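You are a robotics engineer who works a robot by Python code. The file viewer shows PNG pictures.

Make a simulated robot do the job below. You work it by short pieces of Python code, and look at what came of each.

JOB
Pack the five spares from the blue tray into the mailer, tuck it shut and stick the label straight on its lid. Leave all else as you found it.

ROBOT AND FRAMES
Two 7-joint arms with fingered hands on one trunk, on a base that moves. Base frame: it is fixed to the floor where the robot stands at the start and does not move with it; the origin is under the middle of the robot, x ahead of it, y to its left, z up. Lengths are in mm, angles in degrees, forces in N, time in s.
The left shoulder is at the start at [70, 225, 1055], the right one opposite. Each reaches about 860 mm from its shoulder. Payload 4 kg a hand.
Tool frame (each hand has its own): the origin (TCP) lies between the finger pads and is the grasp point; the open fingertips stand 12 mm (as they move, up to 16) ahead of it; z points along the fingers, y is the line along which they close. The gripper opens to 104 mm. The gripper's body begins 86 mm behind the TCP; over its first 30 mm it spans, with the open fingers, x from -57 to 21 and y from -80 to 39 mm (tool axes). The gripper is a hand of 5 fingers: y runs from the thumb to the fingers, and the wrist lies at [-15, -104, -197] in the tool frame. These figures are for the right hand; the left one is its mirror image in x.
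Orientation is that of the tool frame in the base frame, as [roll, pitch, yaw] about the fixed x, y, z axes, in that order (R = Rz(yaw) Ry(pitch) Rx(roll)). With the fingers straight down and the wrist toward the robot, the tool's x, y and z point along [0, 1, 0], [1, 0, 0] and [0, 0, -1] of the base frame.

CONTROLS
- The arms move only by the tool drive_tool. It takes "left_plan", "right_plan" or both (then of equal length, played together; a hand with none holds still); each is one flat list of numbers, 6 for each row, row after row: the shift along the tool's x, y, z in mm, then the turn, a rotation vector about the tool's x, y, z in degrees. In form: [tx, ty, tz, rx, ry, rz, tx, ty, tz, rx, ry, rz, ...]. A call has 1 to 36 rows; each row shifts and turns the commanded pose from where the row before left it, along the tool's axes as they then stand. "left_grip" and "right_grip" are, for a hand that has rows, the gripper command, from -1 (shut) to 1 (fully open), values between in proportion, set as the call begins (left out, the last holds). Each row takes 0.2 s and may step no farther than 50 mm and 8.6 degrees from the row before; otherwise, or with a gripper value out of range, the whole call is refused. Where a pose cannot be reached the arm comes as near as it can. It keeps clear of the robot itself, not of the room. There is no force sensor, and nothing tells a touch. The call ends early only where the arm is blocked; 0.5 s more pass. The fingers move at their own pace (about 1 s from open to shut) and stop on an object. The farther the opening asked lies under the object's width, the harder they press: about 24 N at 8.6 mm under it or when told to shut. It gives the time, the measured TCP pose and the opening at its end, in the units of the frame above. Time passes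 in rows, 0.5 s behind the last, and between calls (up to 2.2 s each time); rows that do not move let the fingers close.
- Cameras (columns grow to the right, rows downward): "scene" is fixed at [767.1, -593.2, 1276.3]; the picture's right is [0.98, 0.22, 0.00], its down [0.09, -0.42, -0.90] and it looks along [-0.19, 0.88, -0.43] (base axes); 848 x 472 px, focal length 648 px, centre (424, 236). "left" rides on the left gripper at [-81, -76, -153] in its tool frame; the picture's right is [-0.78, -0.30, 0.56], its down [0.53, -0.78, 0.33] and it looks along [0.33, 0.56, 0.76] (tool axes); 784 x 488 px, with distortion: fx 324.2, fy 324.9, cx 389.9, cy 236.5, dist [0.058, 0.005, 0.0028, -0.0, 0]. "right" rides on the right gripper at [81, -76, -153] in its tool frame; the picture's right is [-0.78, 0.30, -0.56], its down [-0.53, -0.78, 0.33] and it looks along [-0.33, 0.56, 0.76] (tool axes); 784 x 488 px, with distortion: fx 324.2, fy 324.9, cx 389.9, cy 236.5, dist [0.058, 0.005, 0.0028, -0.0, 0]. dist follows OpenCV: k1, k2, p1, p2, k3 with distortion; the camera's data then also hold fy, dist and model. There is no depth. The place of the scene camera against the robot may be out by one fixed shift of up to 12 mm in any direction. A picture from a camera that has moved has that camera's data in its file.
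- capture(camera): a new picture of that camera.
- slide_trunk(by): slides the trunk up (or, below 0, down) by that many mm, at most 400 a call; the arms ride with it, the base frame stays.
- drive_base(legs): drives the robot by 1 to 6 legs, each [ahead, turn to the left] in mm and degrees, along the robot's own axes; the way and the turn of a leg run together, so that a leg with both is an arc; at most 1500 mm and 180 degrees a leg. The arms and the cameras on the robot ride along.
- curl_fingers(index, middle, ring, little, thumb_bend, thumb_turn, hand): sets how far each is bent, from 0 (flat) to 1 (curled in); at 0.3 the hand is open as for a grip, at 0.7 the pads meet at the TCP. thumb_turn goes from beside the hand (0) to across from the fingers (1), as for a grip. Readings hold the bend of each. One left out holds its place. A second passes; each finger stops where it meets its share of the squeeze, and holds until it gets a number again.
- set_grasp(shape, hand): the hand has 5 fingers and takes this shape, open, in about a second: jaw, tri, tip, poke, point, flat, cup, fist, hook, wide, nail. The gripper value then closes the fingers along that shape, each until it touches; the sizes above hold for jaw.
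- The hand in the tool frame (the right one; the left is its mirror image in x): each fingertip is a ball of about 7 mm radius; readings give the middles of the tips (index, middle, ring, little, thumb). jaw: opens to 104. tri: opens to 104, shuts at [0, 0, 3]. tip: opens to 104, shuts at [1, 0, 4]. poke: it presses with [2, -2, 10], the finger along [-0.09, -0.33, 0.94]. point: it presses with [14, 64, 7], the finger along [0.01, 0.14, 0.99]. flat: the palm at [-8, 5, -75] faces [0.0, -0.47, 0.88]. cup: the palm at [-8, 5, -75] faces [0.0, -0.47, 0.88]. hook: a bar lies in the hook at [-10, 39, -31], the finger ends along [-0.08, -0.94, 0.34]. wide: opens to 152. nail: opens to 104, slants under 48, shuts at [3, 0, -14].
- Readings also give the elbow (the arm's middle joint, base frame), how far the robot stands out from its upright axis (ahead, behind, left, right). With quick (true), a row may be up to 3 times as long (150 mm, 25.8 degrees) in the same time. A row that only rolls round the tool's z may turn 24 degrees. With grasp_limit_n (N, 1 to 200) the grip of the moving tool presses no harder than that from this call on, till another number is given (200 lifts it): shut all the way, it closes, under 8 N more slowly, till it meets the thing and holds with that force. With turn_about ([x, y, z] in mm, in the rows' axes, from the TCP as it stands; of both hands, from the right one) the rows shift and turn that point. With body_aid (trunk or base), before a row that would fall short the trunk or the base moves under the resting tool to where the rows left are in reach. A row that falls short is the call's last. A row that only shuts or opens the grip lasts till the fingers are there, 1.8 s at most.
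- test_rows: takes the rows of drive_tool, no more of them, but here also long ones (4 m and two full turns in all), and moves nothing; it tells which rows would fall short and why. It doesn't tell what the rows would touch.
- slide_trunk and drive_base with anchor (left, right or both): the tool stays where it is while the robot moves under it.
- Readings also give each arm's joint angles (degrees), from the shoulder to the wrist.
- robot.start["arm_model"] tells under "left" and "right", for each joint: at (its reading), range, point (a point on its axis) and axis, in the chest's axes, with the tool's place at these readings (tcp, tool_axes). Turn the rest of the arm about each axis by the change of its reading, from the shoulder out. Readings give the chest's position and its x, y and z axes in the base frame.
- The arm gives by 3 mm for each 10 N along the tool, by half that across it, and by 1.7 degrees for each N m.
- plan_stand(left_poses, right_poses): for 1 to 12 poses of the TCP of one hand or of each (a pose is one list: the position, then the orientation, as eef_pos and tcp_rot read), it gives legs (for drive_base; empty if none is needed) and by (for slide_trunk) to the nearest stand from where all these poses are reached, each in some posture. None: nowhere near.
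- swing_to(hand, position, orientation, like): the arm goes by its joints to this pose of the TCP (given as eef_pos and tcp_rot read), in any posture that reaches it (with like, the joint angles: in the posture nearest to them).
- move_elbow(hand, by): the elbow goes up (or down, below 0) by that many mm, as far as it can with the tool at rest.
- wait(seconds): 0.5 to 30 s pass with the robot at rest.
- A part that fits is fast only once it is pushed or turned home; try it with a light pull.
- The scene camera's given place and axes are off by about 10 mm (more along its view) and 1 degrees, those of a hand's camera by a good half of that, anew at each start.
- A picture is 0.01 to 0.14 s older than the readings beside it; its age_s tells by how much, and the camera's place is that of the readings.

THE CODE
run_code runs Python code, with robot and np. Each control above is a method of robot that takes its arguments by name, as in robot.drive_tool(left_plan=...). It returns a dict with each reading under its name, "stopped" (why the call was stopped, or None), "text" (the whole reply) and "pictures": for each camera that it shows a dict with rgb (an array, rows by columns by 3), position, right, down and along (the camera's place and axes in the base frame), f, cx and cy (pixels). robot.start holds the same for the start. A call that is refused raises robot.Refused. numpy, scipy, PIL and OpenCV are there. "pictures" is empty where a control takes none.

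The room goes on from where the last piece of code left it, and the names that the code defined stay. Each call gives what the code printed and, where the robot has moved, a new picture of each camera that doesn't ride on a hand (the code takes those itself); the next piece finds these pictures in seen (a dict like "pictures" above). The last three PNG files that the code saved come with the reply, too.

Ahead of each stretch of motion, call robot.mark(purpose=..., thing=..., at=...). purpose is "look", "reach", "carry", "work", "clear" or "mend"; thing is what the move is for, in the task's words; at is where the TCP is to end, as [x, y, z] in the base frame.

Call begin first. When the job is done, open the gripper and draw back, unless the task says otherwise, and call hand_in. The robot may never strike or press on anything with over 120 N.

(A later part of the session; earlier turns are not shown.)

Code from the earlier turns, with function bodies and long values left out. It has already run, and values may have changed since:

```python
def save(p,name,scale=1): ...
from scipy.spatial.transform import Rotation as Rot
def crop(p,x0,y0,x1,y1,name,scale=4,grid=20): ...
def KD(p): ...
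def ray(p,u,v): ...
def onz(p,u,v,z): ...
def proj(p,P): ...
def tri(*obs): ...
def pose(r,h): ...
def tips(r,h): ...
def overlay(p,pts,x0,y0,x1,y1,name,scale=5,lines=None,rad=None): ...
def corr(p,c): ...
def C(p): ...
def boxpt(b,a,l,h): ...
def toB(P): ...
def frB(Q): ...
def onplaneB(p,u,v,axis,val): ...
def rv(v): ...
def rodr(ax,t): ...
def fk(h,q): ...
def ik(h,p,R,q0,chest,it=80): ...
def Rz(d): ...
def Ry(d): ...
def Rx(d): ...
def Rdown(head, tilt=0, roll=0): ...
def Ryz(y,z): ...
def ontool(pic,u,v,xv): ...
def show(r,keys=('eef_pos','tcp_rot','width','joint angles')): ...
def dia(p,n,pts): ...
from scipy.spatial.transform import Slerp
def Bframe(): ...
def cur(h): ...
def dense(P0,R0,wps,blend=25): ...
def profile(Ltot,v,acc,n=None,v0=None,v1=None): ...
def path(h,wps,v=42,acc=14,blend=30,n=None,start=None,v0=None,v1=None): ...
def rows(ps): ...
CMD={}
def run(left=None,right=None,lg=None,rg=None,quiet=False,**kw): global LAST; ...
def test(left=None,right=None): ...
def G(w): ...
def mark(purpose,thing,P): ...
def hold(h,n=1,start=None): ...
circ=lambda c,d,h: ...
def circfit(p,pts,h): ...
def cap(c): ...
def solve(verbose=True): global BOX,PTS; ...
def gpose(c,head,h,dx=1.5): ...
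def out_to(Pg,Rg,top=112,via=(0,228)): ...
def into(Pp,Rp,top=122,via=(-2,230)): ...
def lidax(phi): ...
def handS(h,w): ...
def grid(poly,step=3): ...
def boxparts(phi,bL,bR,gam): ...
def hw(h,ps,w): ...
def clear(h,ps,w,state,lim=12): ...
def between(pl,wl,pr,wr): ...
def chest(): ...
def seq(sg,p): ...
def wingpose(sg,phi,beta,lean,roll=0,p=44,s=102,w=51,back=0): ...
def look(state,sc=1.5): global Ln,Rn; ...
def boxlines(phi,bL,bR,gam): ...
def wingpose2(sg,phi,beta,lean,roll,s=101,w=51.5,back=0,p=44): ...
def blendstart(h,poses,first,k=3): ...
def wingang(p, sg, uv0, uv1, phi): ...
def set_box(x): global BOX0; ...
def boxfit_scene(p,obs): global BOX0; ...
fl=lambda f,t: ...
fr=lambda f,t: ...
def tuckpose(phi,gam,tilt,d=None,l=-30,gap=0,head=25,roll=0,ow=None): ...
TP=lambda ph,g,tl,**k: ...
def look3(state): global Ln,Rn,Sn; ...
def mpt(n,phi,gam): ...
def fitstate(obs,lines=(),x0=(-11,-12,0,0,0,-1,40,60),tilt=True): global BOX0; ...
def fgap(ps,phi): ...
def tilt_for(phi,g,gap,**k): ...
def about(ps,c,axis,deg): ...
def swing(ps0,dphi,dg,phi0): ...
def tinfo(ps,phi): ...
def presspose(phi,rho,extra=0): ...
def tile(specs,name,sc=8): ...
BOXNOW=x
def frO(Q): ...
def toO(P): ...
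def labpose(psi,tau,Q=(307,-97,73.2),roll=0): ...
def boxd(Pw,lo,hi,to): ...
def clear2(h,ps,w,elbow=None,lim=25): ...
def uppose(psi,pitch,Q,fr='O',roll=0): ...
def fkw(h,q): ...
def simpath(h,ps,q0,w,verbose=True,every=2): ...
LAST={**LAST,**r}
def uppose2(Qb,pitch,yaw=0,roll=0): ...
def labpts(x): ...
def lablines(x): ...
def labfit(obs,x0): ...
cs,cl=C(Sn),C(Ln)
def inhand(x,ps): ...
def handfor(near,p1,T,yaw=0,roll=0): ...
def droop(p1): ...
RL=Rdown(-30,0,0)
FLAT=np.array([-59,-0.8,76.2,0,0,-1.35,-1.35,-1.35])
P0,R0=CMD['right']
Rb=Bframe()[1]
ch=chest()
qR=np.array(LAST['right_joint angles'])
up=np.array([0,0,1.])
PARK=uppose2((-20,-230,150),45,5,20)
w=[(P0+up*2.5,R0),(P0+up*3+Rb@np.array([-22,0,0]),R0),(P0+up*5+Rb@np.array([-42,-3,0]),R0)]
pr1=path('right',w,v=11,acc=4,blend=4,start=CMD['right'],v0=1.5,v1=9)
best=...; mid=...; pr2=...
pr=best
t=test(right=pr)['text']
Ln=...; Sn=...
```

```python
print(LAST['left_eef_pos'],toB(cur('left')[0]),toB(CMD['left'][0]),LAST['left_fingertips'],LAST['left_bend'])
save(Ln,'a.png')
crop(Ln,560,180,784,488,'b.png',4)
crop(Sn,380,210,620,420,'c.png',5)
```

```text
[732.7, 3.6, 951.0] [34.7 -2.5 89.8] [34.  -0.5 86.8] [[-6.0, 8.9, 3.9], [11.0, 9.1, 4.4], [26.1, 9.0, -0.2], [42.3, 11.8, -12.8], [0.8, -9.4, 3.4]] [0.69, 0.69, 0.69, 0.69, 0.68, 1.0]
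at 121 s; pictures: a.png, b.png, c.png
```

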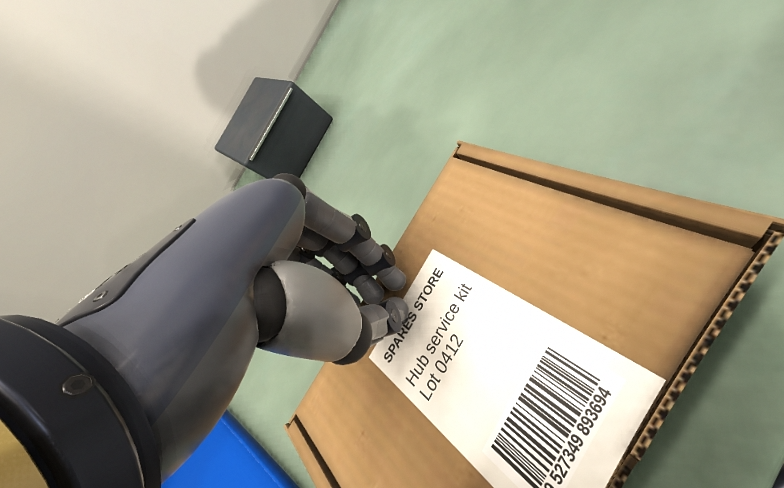

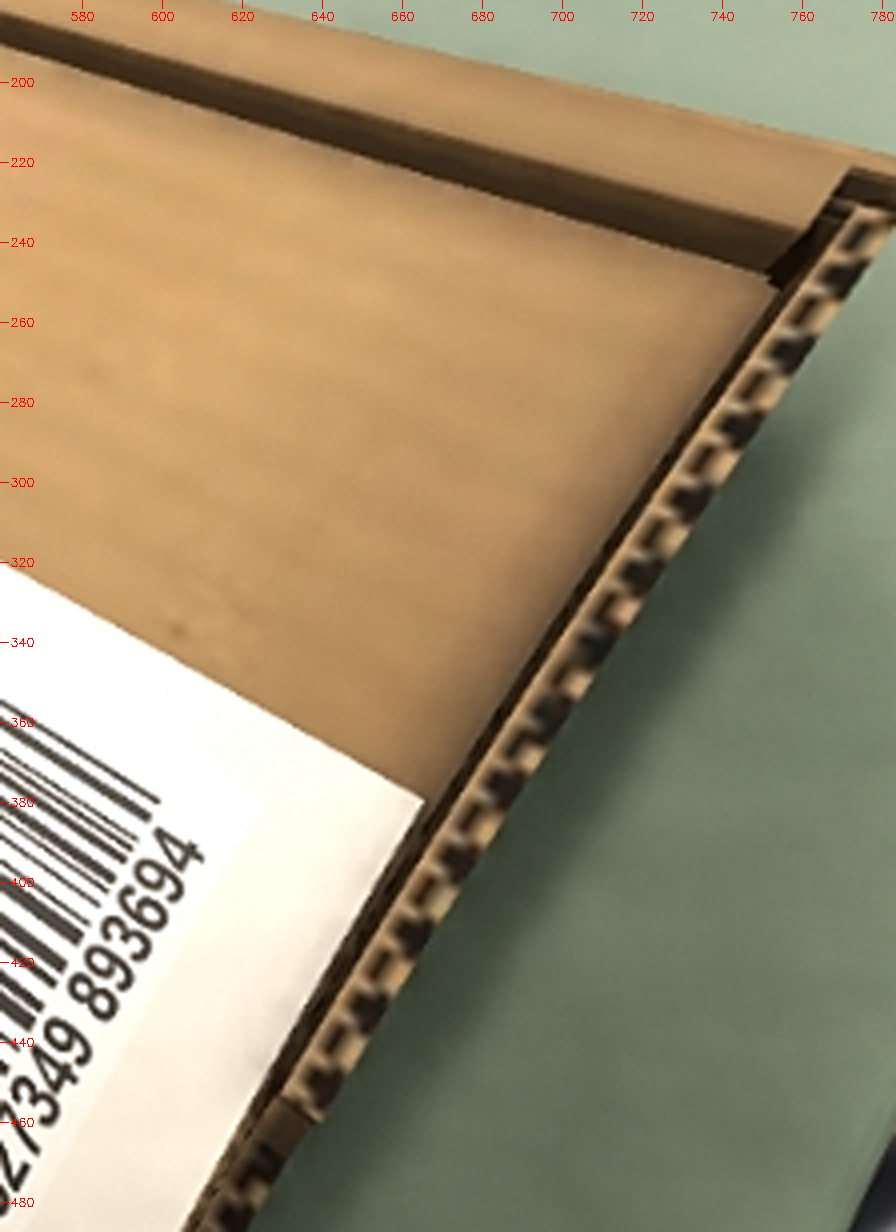

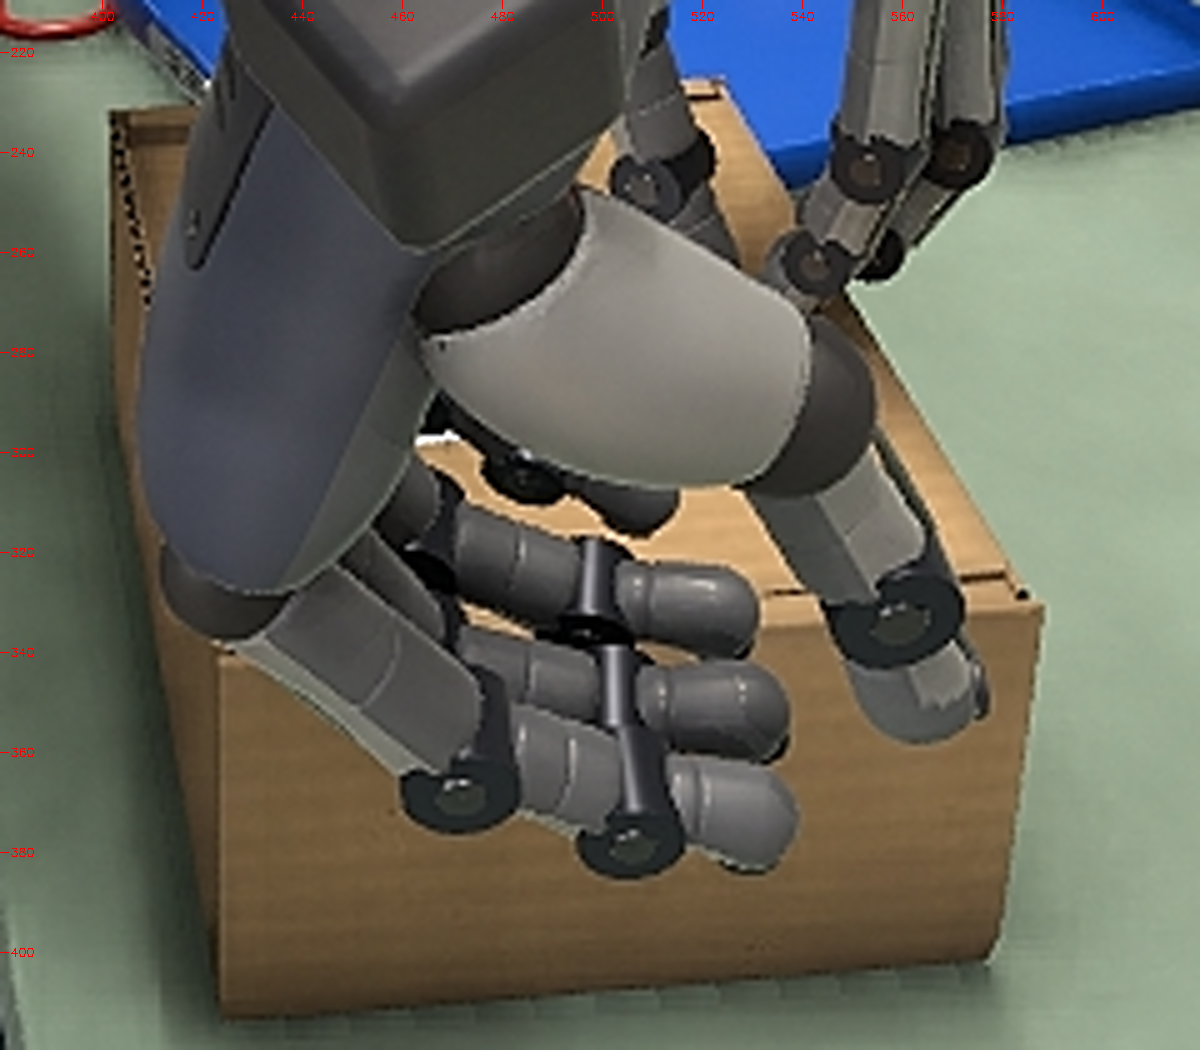

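```python
old=boxfit_scene(Sn,{(-1,-1,1):(435.5,340.7),(-1,-1,0):(435.2,412),(1,-1,1):(600.4,330.7),(1,1,1):(535.3,224.5),(-1,1,1):(411.6,231.0)})
new=boxfit_scene(Sn,{(-1,-1,1):(423,340.5),(-1,-1,0):(423.3,413.0),(1,-1,1):(588.4,330.8),(1,1,1):(524.3,225.2),(-1,1,1):(401.3,231.7)})
print(old,new)
for n,uv,h in(('lidBR',(453.5,156),78.6),('lidBL',(296,415),78.9),('lidFR',(753.3,250.3),74.5),('BRo',(458.5,140.5),78.6),('BLo',(284.5,424.5),78.6),('labfarR',(432,249),78.3),('labnearR',(665,380),75.5),('labnear2',(606,487),75.5),('lableft1',(369,356),78.2),('lableft2',(487,487),76.5)):
    print(n,onplaneB(Ln,*uv,2,h))
```

```text
(array([-3.9, -6.3, -3.4]), array([ 0.1,  0.2,  0.4, -0.1, -0.5,  0. , -0.8,  1.1,  0.8, -0.6])) (array([-15.4,  -4.8,  -3. ]), array([ 0.1,  1.1,  0.5, -0.3, -0.8, -0.1, -0.3,  0.5,  0.5, -0.9]))
lidBR [ 58.7 -97.5  78.6]
lidBL [56.7 98.6 78.9]
lidFR [-79.9 -97.3  74.5]
BRo [  62.  -108.5   78.6]
BLo [ 61.  109.2  78.6]
labfarR [ 34.8 -37.8  78.3]
labnearR [-79.6 -40.   75.5]
labnear2 [-80.8   4.8  75.5]
lableft1 [33.1 37.5 78.2]
lableft2 [-50.7  38.2  76.5]
at 121 s; pictures: none, as the robot has not moved
```

```python
P0,R0=CMD['left'];Rb=Bframe()[1]
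th=np.array([0.8,-9.4,3.4]);c=P0+R0@th
R1=Rdown(-30,14,0)
A=(c+up*4.2-R1@th,R1);Bp=(A[0]+Rb@np.array([10.5,0.3,0.25]),R1)
pl=path('left',[A],v=30,n=3,start=CMD['left'])+path('left',[Bp],v=4,acc=2,start=A)[1:]
print(len(pl)-1,test(left=pl)['text'][:40])
mark('mend','label',Bp[0])
r=run(left=pl)
L0=Ln;Ln=cap('left');Sn=cap('scene')
print([toB(t) for t in tips(LAST,'left')])
save(Ln,'a.png');crop(Sn,380,210,620,420,'c.png',4)
```

```text
8 every row is in reach
left fingertips at
left rows 8 t 123.0 B [41.9 -1.2 93.6] err [-1.7 -1.5  0.1] rot err [ 0.3 -0.2  0.2] w 6.4 q [ 70.  22. -90. 104.  26. -57.  64.] stopped None
[array([ 47.1, -11.2,  91.9]), array([56.1,  3.6, 92.3]), array([62.5, 17. , 95.8]), array([ 70.5,  31.2, 108.6]), array([33.3,  4.7, 88. ])]
at 123 s; pictures: scene, a.png, c.png
```

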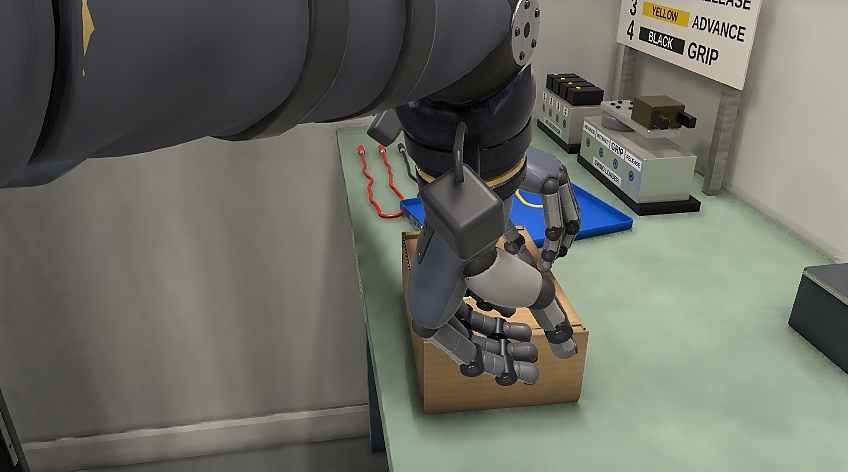

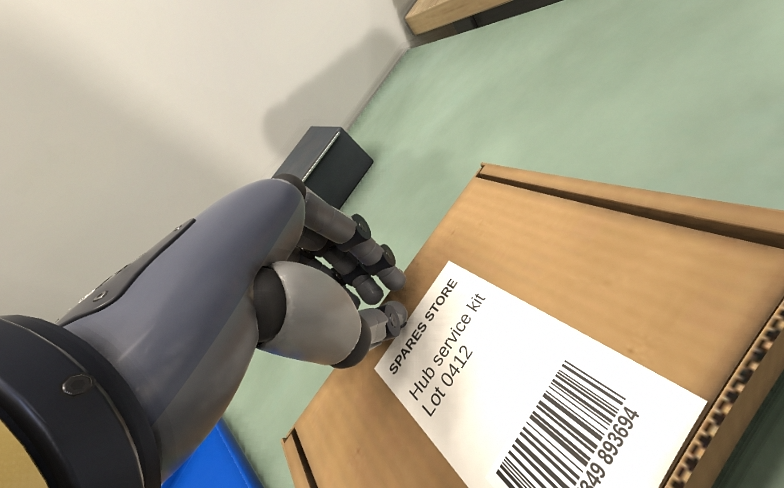

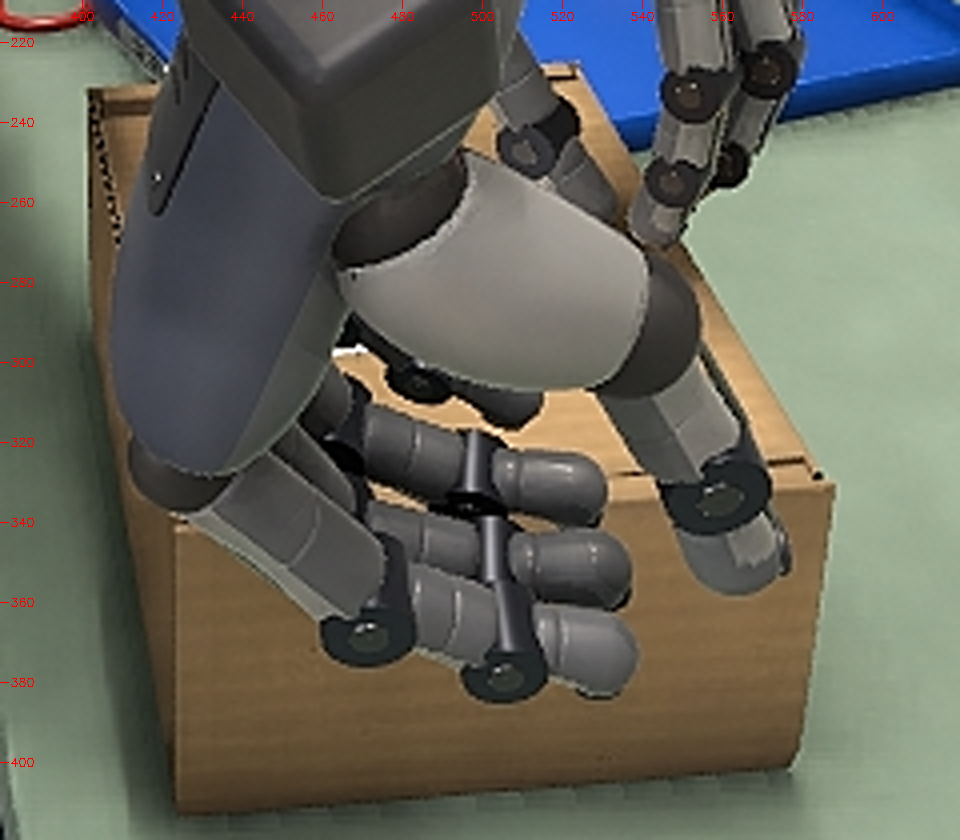

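```python
crop(Ln,340,240,520,420,'a.png',6);crop(Ln,620,330,784,488,'b.png',6)
crop(L0,340,230,520,410,'c.png',6)
for n,uv,h in(('lidBR',(476.5,176.5),78.6),('BRo',(482,163),78.6),('BLo',(281.5,438.5),78.6),('labfarR',(448.5,260.5),78.3),('labnearR',(707,401.5),75.5),('labfarL',(374.5,368),78.2)):
    print(n,onplaneB(Ln,*uv,2,h))
print(LAST['left_fingertips'],LAST['left_bend'])
```

```text
lidBR [ 57.2 -97.4  78.6]
BRo [  60.7 -108.3   78.6]
BLo [ 59.7 109.   78.6]
labfarR [ 33.7 -38.4  78.3]
labnearR [-80.9 -40.4  75.5]
labfarL [31.8 37.4 78.2]
[[-6.0, 8.9, 3.9], [11.3, 9.3, 3.5], [26.1, 9.0, -0.2], [42.3, 11.8, -12.8], [0.8, -11.4, 2.9]] [0.69, 0.69, 0.69, 0.69, 0.67, 1.0]
at 123 s; pictures: a.png, b.png, c.png
```

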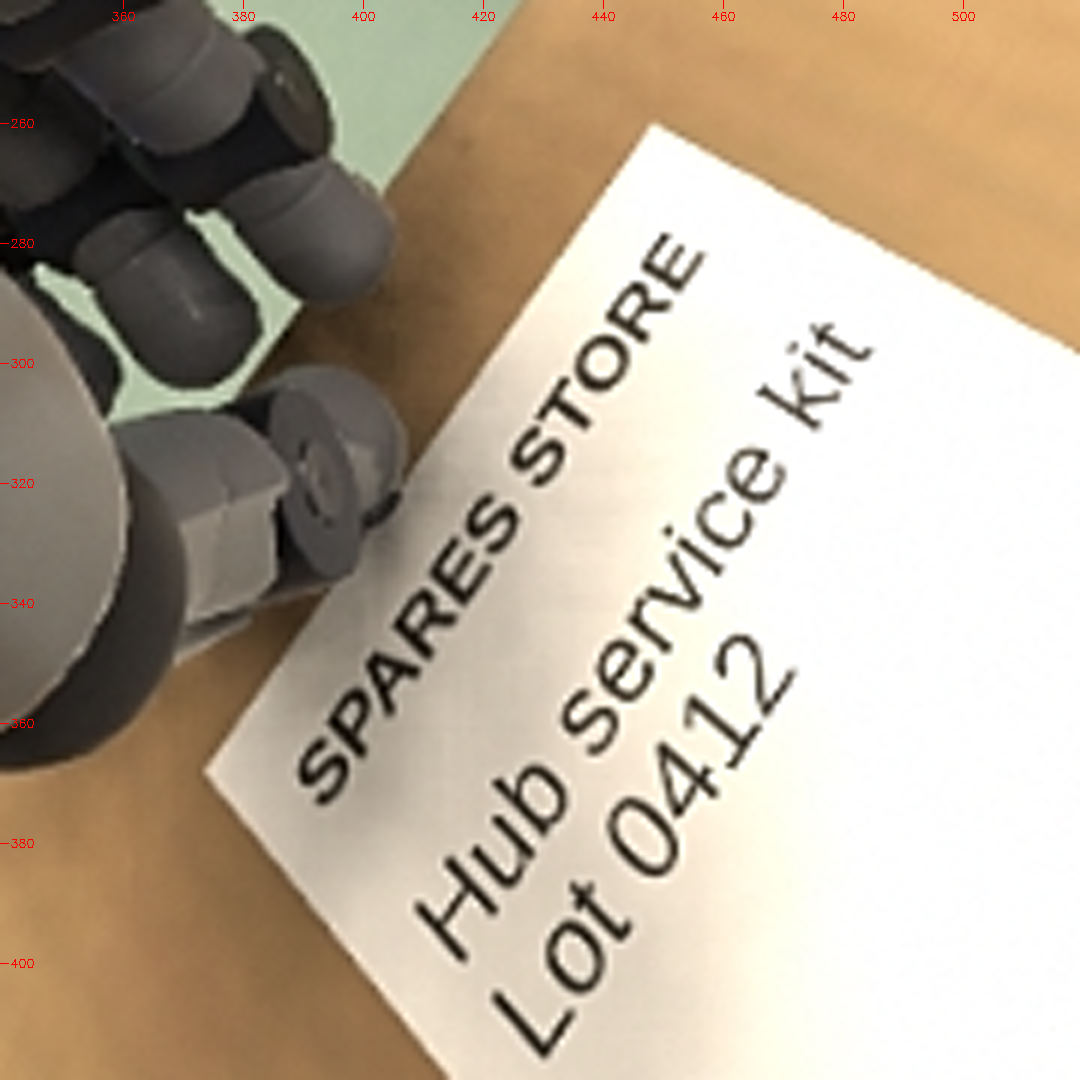

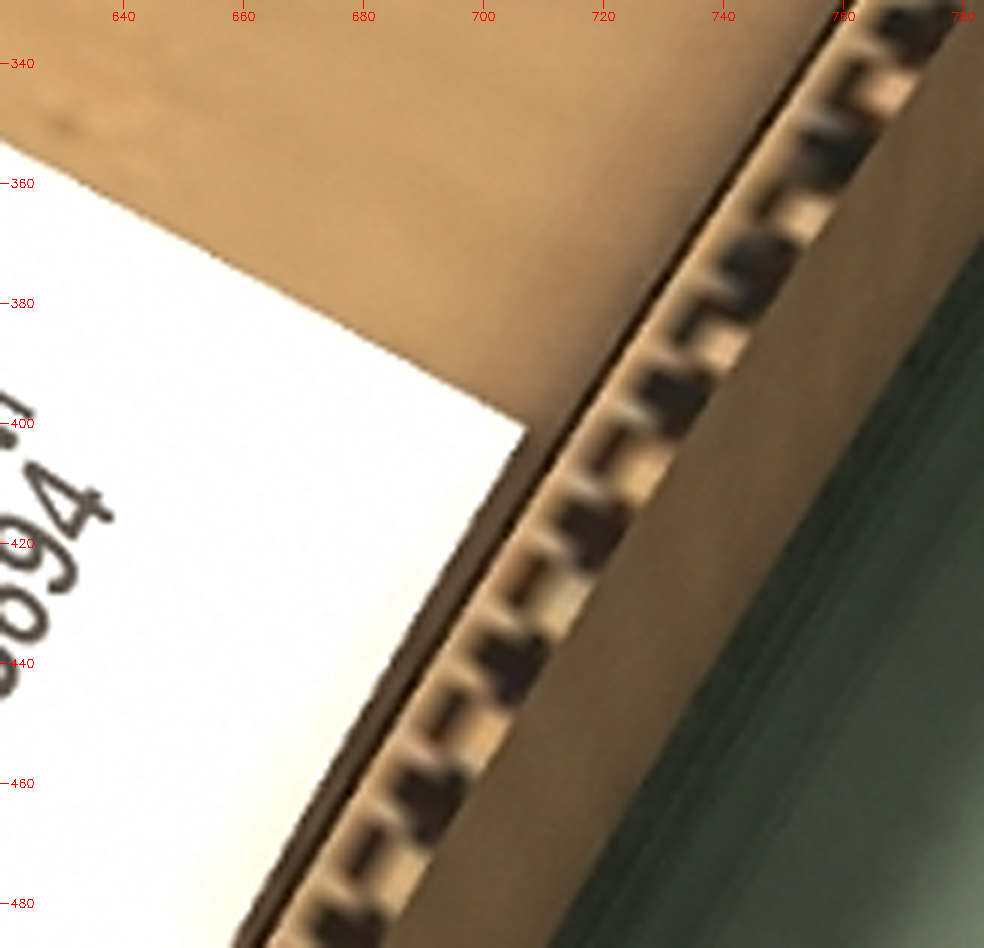

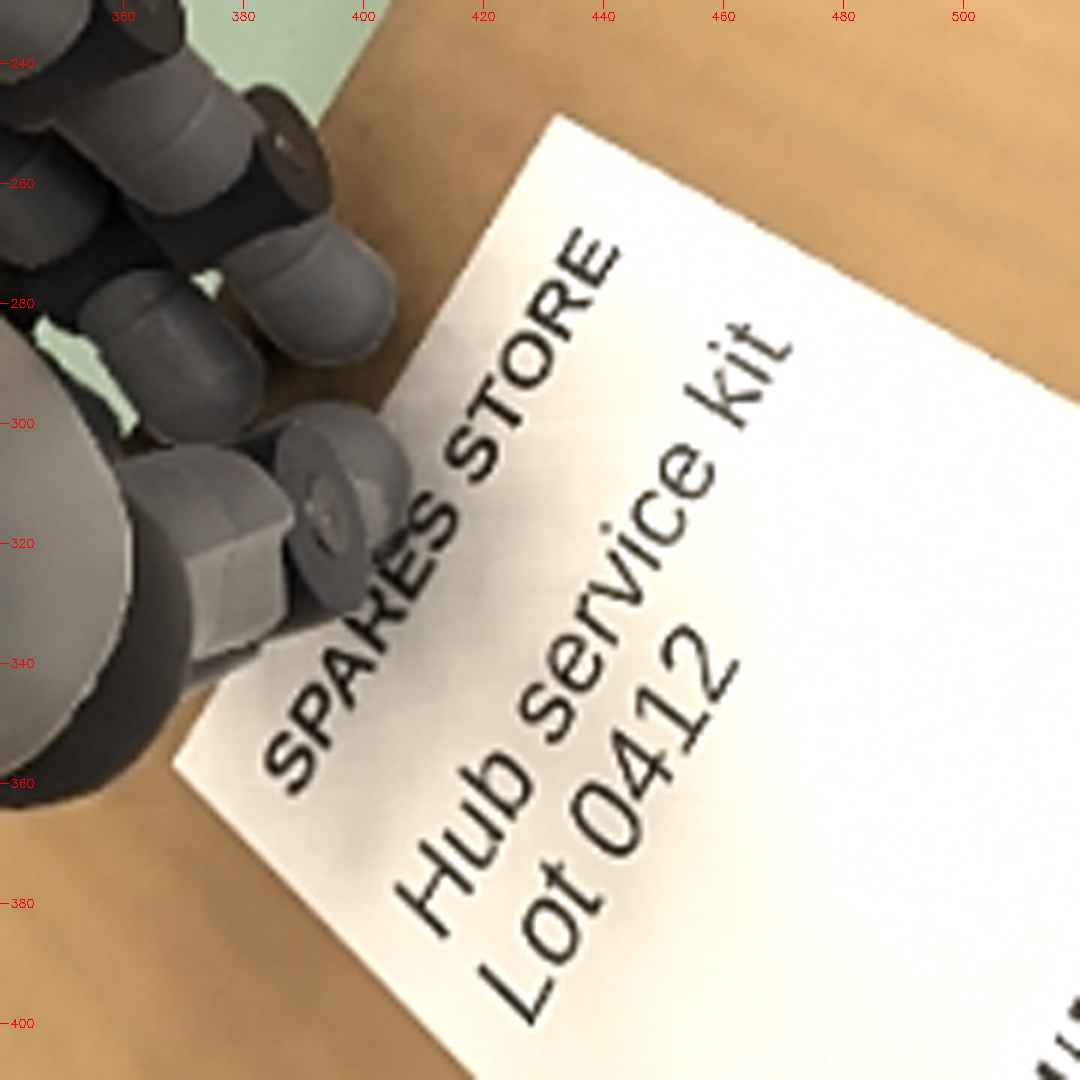

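```python
BOXOLD=np.array(BOXNOW).copy()
BOXNOW=BOXOLD+(new[0]-old[0]);set_box(BOXNOW);print(BOXNOW)
ch=chest();qR=np.array(LAST['right_joint angles']);print(qR,toO(LAST['right_elbow']),toO(np.array([767.1,-593.2,1276.3])))
def occl(ps,q):
    P,R,N=handS('right',104);Pw=ps[0]+P@ps[1].T
    _,_,Pj,_=fk('right',q);Pj=ch[0]+Pj@ch[1].T
    Pw=np.concatenate([Pw,np.linspace(Pj[5],Pj[3],8),np.linspace(Pj[3],Pj[1],8)]);R=np.concatenate([R,np.full(8,50),np.full(8,60)])
    c=np.array(cs['position']);best=1e9
    for a in(-72,0,72):
        for l in(-109,0,109):
            for h in(0,79):
                t=frB((a,l,h));d=(t-c)/np.linalg.norm(t-c);v=Pw-c;best=min(best,(np.linalg.norm(v-np.outer(v@d,d),axis=1)-R).min())
    return round(best),round((np.linalg.norm(Pw-c,axis=1)-R).min())
for Qb,pit,yaw,roll in(((-150,-330,130),45,-10,40),((-170,-300,100),35,0,50),((-160,-330,90),40,0,60),((-190,-260,60),45,0,50),((-150,-380,120),35,-15,60),((-200,-300,40),40,0,70)):
    ps=uppose2(Qb,pit,yaw,roll);pr=path('right',[ps],v=30,acc=8,start=CMD['right']);qs=simpath('right',pr,qR,104,verbose=False)
    e=[np.linalg.norm(fkw('right',q)[0]-p[0]) for q,p in zip(qs,pr)]
    print(Qb,pit,yaw,roll,len(pr)-1,np.round(qs[-1]),round(max(e),1),round(max(q[3] for q in qs)),clear2('right',ps,104,lim=90),occl(ps,qs[-1]))
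```

```text
[-15.   -4.4  -3.1]
[ 100.    73.3 -108.1  123.2   88.7  -66.  -117.1] [-316.9 -475.9  409.3] [-170.9 -573.2  415.1]
(-150, -330, 130) 45 -10 40 10 [  86.  115. -102.  139.   91.  -53. -117.] 0.1 139 {} (51, 184)
(-170, -300, 100) 35 0 50 10 [  76.  120. -113.  141.   91.  -28. -134.] 0.1 141 {} (73, 234)
(-160, -330, 90) 40 0 60 12 [  83.  120. -115.  132.  110.  -34. -143.] 0.1 134 {'wood': ('thumb', 83.0)} (78, 202)
(-190, -260, 60) 45 0 50 11 [  69.  108. -113.  143.   72.  -28. -107.] 0.1 143 {} (92, 245)
(-150, -380, 120) 35 -15 60 14 [  85.  127. -113.  133.  105.  -29. -132.] 0.1 135 {} (52, 197)
(-200, -300, 40) 40 0 70 14 [  87.  122. -135.  132.  117.  -22. -154.] 0.1 136 {'wood': ('thumb', 84.5)} (116, 279)
at 123 s; pictures: none, as the robot has not moved
```

```python
def dab(a,h): return (frB((a,-1.5,h)),Rdown(-30,0,0))
spots=[(23.5,87.8),(-14.5,86.9),(-50,85.6)]
pl=[CMD['left']];P0,R0=CMD['left']
Rmid=Slerp([0,1],Rot.from_matrix([R0,Rdown(-30,0,0)]))
a0=toB(P0)[0]
pl+=[(P0+up*6,Rmid(0.15).as_matrix()),(frB(((a0+23.5)/2,-1.5,104)),Rmid(0.6).as_matrix()),dab(24.5,102)]
for i,(a,h) in enumerate(spots):
    pl+=[dab(a,h+7),dab(a,h+2.5),dab(a,h),dab(a,h),dab(a,h)]
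    if i<2:
        an=spots[i+1][0];pl+=[dab(a,h+7),dab(a+(an-a)*0.15,h+16),dab(a+(an-a)*0.62,h+19),dab(a+(an-a)*0.96,h+14)]
print(len(pl)-1)
REST=uppose2((-148,-320,120),40,-5,40)
pr=path('right',[REST],v=24,acc=7,start=CMD['right']);pr+=[pr[-1]]*(len(pl)-len(pr))
rw=np.array(rows(pl)).reshape(-1,6);print(np.linalg.norm(rw[:,:3],axis=1).max(),np.linalg.norm(rw[:,3:],axis=1).max())
qs=simpath('right',pr,qR,104,verbose=False);print(np.round(qs[-1]),max(q[3] for q in qs),occl(pr[-1],qs[-1]),min(clear2('right',b,104,lim=999)['mailer'][1] for b in pr),min(between(a,5,b,104)[2] for a,b in zip(pl,pr)))
t=test(left=pl,right=pr)['text'];print(t[:100])
if t.startswith('every row'):
    mark('work','label',pl[-1][0])
    r=run(left=pl,right=pr,rg=1)
    Sn=cap('scene');Ln=cap('left')
    print([toB(t) for t in tips(LAST,'left')])
    save(Ln,'a.png');crop(Sn,380,190,620,420,'c.png',5)
```

```text
26
18.110207066734574 6.302695435051711
[  70.  115.  -96.  140.   88.  -40. -122.] 140.09995506838243 (50, 199) 80.6 140
every row is in reach
left fingertips at the last pose, as now bent (base frame): [[649.0, -34.0, 94
left rows 26 t 128.7 B [-47.8  -2.5  88. ] err [ 2.2 -1.   2.4] rot err [-0.2 -0.2  0.1] w 3.8 q [ 73.  20. -93. 116.  37. -73.  69.] stopped None
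right rows 26 t 128.7 B [-149.1 -319.6  119.5] err [ 0.9  1.7 -1.4] rot err [0.3 0.1 0.1] w 94.8 q [  96.  118. -114.  141.   85.  -52. -122.] stopped None
[array([-44.7, -10.9,  84.5]), array([-35. ,   3. ,  85.7]), array([-27. ,  15.5,  88.1]), array([-16.4,  28.2, 100.7]), array([-54.6,   1.9,  84.8])]
at 129 s; pictures: scene, a.png, c.png
```

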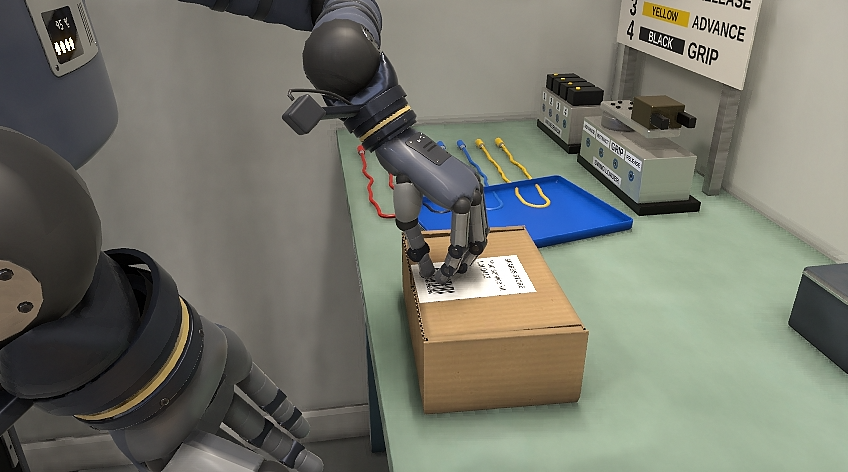

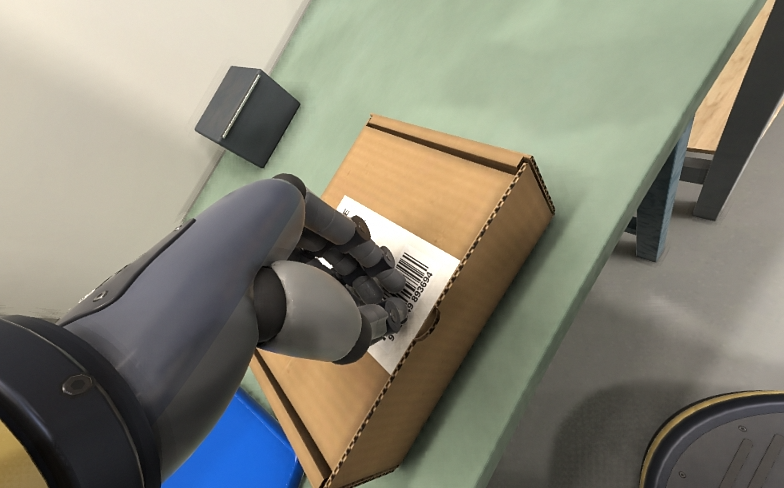

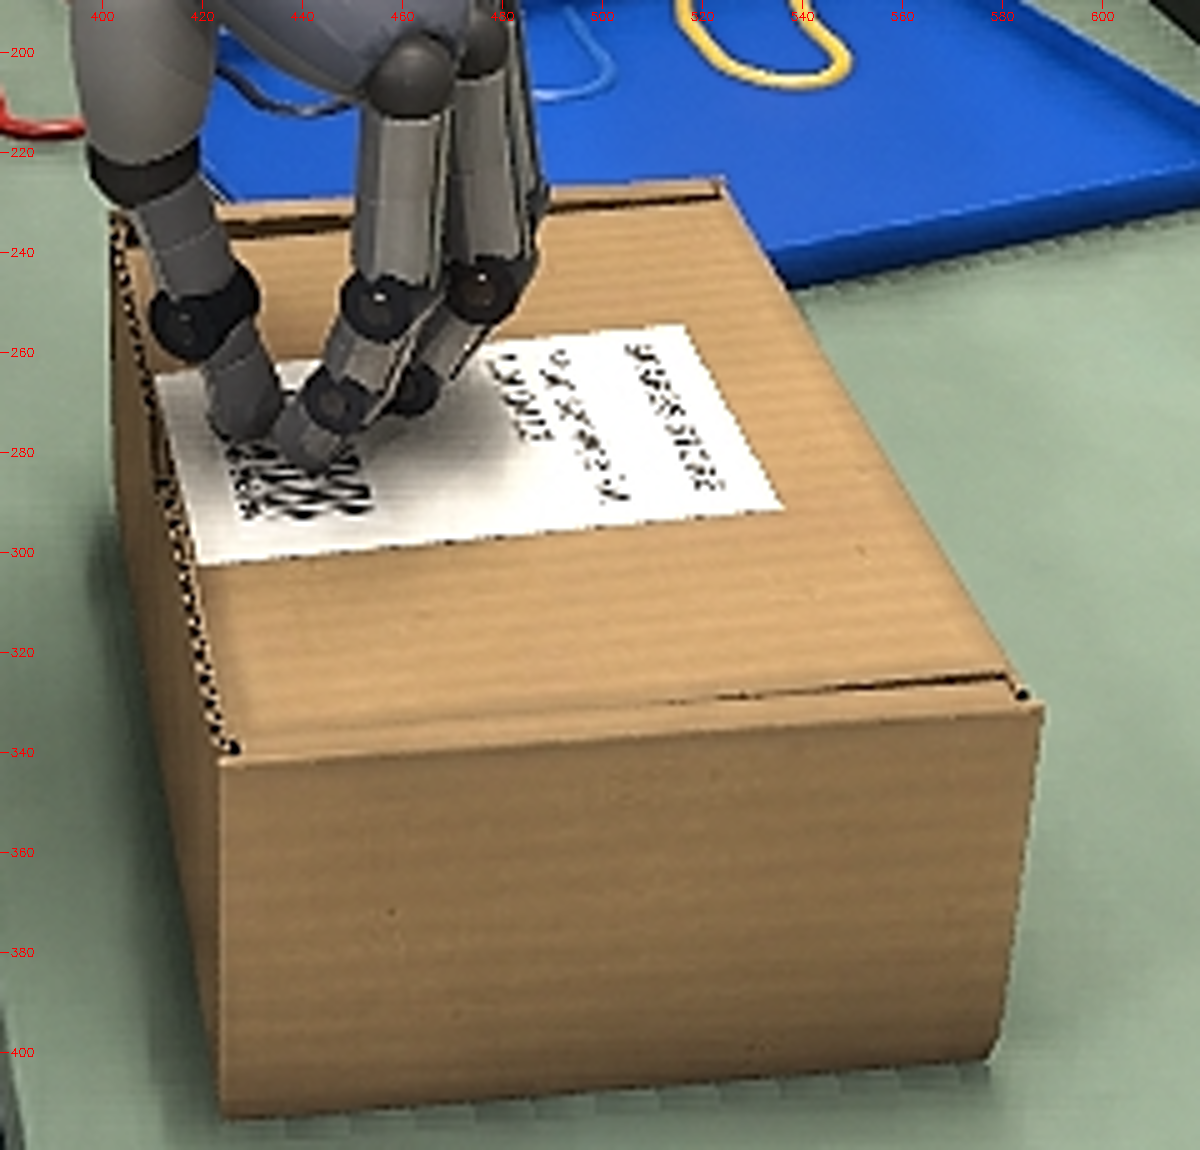

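```python
P0,R0=CMD['left']
END=(frB((-35,165,215)),Rdown(-30,0,0))
pl=path('left',[(P0+up*55,R0),END],v=36,acc=9,blend=50,start=CMD['left'],v0=13)
t=test(left=pl)['text'];print(len(pl)-1,t[:60])
if t.startswith('every row'):
    mark('clear','label',END[0])
    r=run(left=pl,lg=1)
    Sn=cap('scene');Ln=cap('left')
    save(Ln,'a.png');crop(Ln,420,40,784,380,'b.png',3);crop(Sn,380,190,620,420,'c.png',5)
```

```text
10 every row is in reach
left fingertips at the last pose, as n
left rows 10 t 133.9 B [-33.3 165.8 213.9] err [ 1.7  0.8 -1.1] rot err [0.2 0.  0. ] w 102.8 q [ 85.  51. -80. 129.  65. -70.  47.] stopped None
at 134 s; pictures: scene, a.png, b.png, c.png
```

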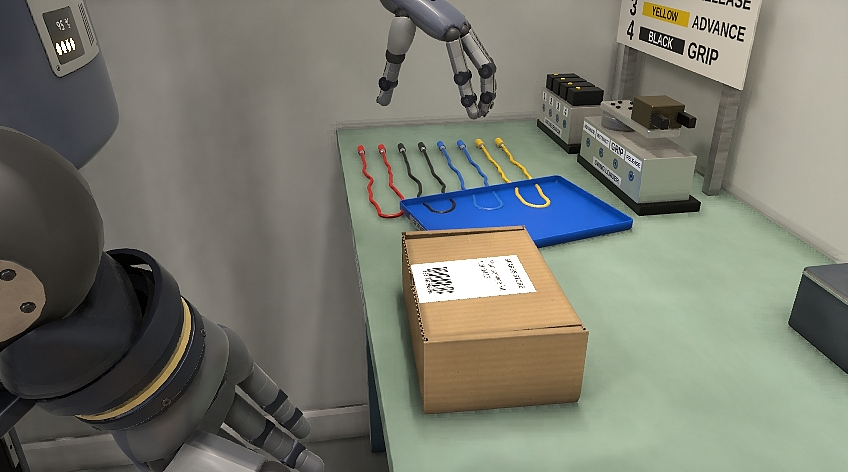

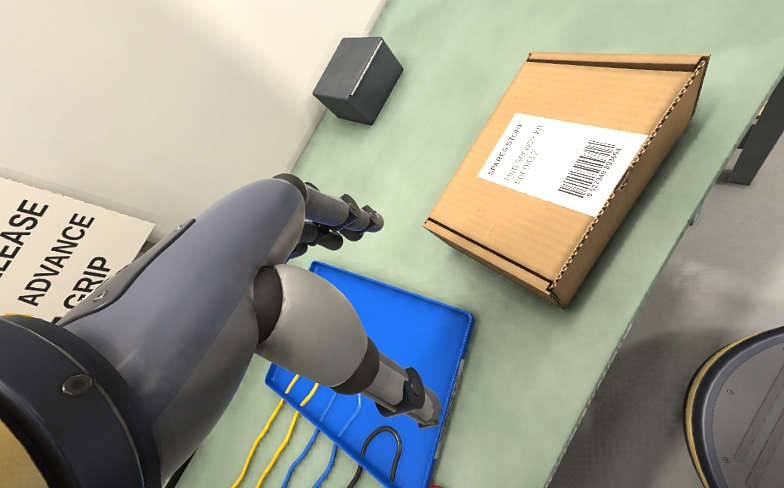

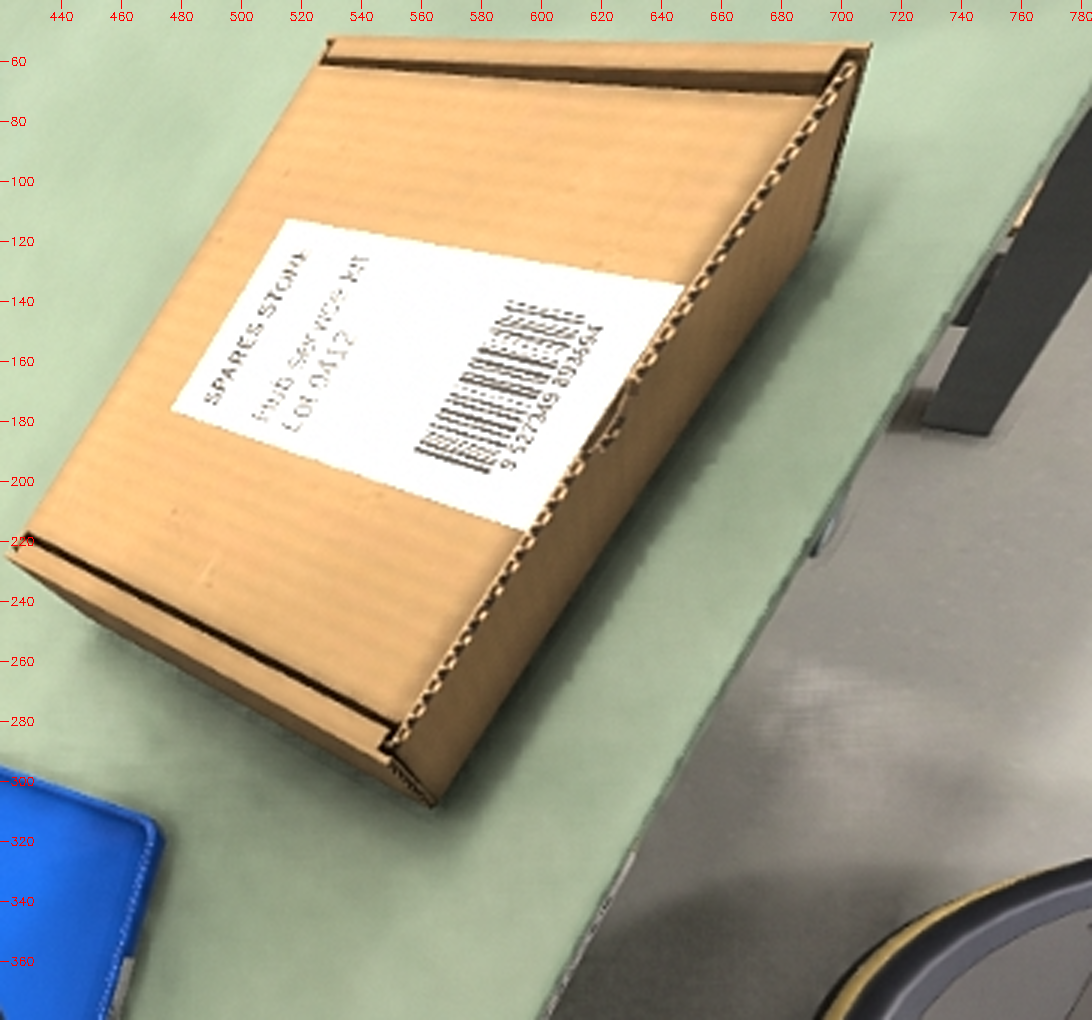

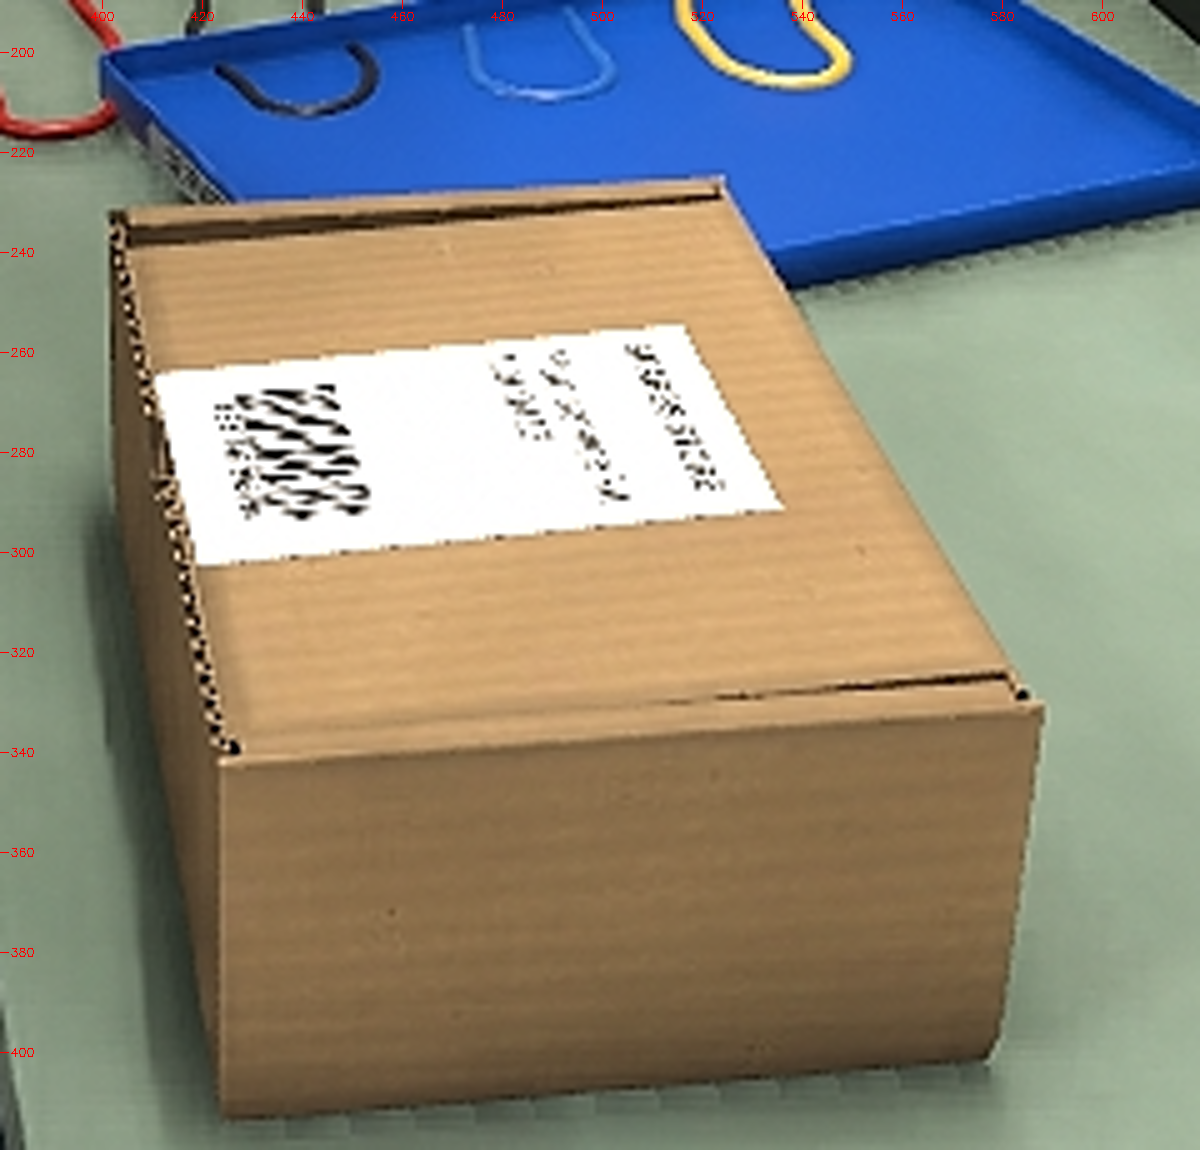

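```python
cs,cl=C(Sn),C(Ln);Q={}
for n,a,b in(('farL',(516.2,254.4),(476,176.3)),('farR',(536.5,291.4),(515.3,112.3)),('nearL',(410.5,264.4),(594.5,217)),('nearR',(419.2,302.8),(648,134.8)),
             ('BLo',(524.3,225.0),(421.3,224.5)),('BRo',(588.4,330.7),(529,52)),('FLo',(401.3,231.6),(549.5,295)),('FRo',(423.2,341),(710.5,54))):
    t=tri((cs,*a),(cl,*b));Q[n]=toB(t[0]);print(n,Q[n],t[1])
ang=lambda p,q:np.degrees(np.arctan2(q[1]-p[1],q[0]-p[0]))
print('label long edges',ang(Q['nearL'],Q['farL']),ang(Q['nearR'],Q['farR']),'mailer sides',ang(Q['FLo'],Q['BLo']),ang(Q['FRo'],Q['BRo']),'back',ang(Q['BRo'],Q['BLo'])-90)
from PIL import Image
s0=robot.start['pictures']['scene']['rgb']
Image.fromarray(np.concatenate([np.array(s0),np.array(Sn['rgb'])],0).astype(np.uint8)).save('a.png')
```

```text
farL [45.4 36.4 79.2] [0.0, 0.0]
farR [ 46.5 -40.6  79. ] [0.2, 0.2]
nearL [-69.1  35.   75.4] [0.1, 0.1]
nearR [-68.3 -41.9  75.5] [0.2, 0.2]
BLo [ 73.  108.1  79. ] [0.2, 0.2]
BRo [  73.7 -110.4   78.4] [0.1, 0.1]
FLo [-72.7 108.6  78.8] [0.3, 0.3]
FRo [ -72.7 -110.    79.7] [0.0, 0.0]
label long edges 0.7326226603568876 0.666779917015378 mailer sides -0.21251371672069044 -0.1614339179745152 back 0.18408205247661158
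at 134 s; pictures: a.png
```

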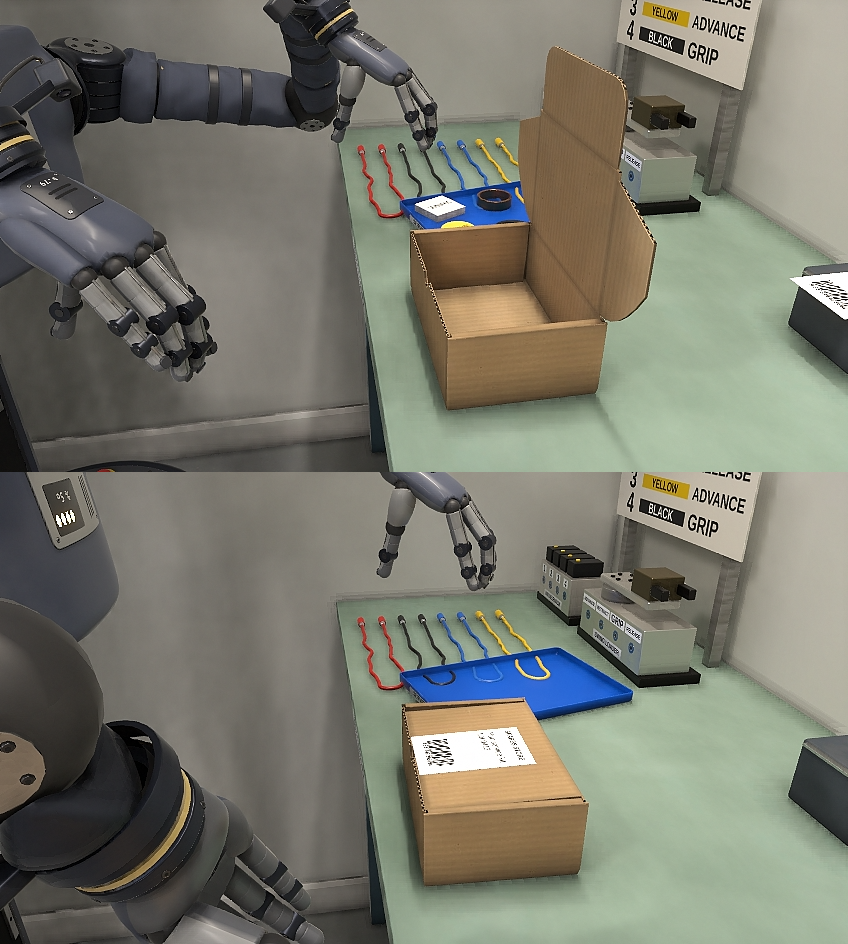

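Request:
hand_in()

```text
Handed in.
```

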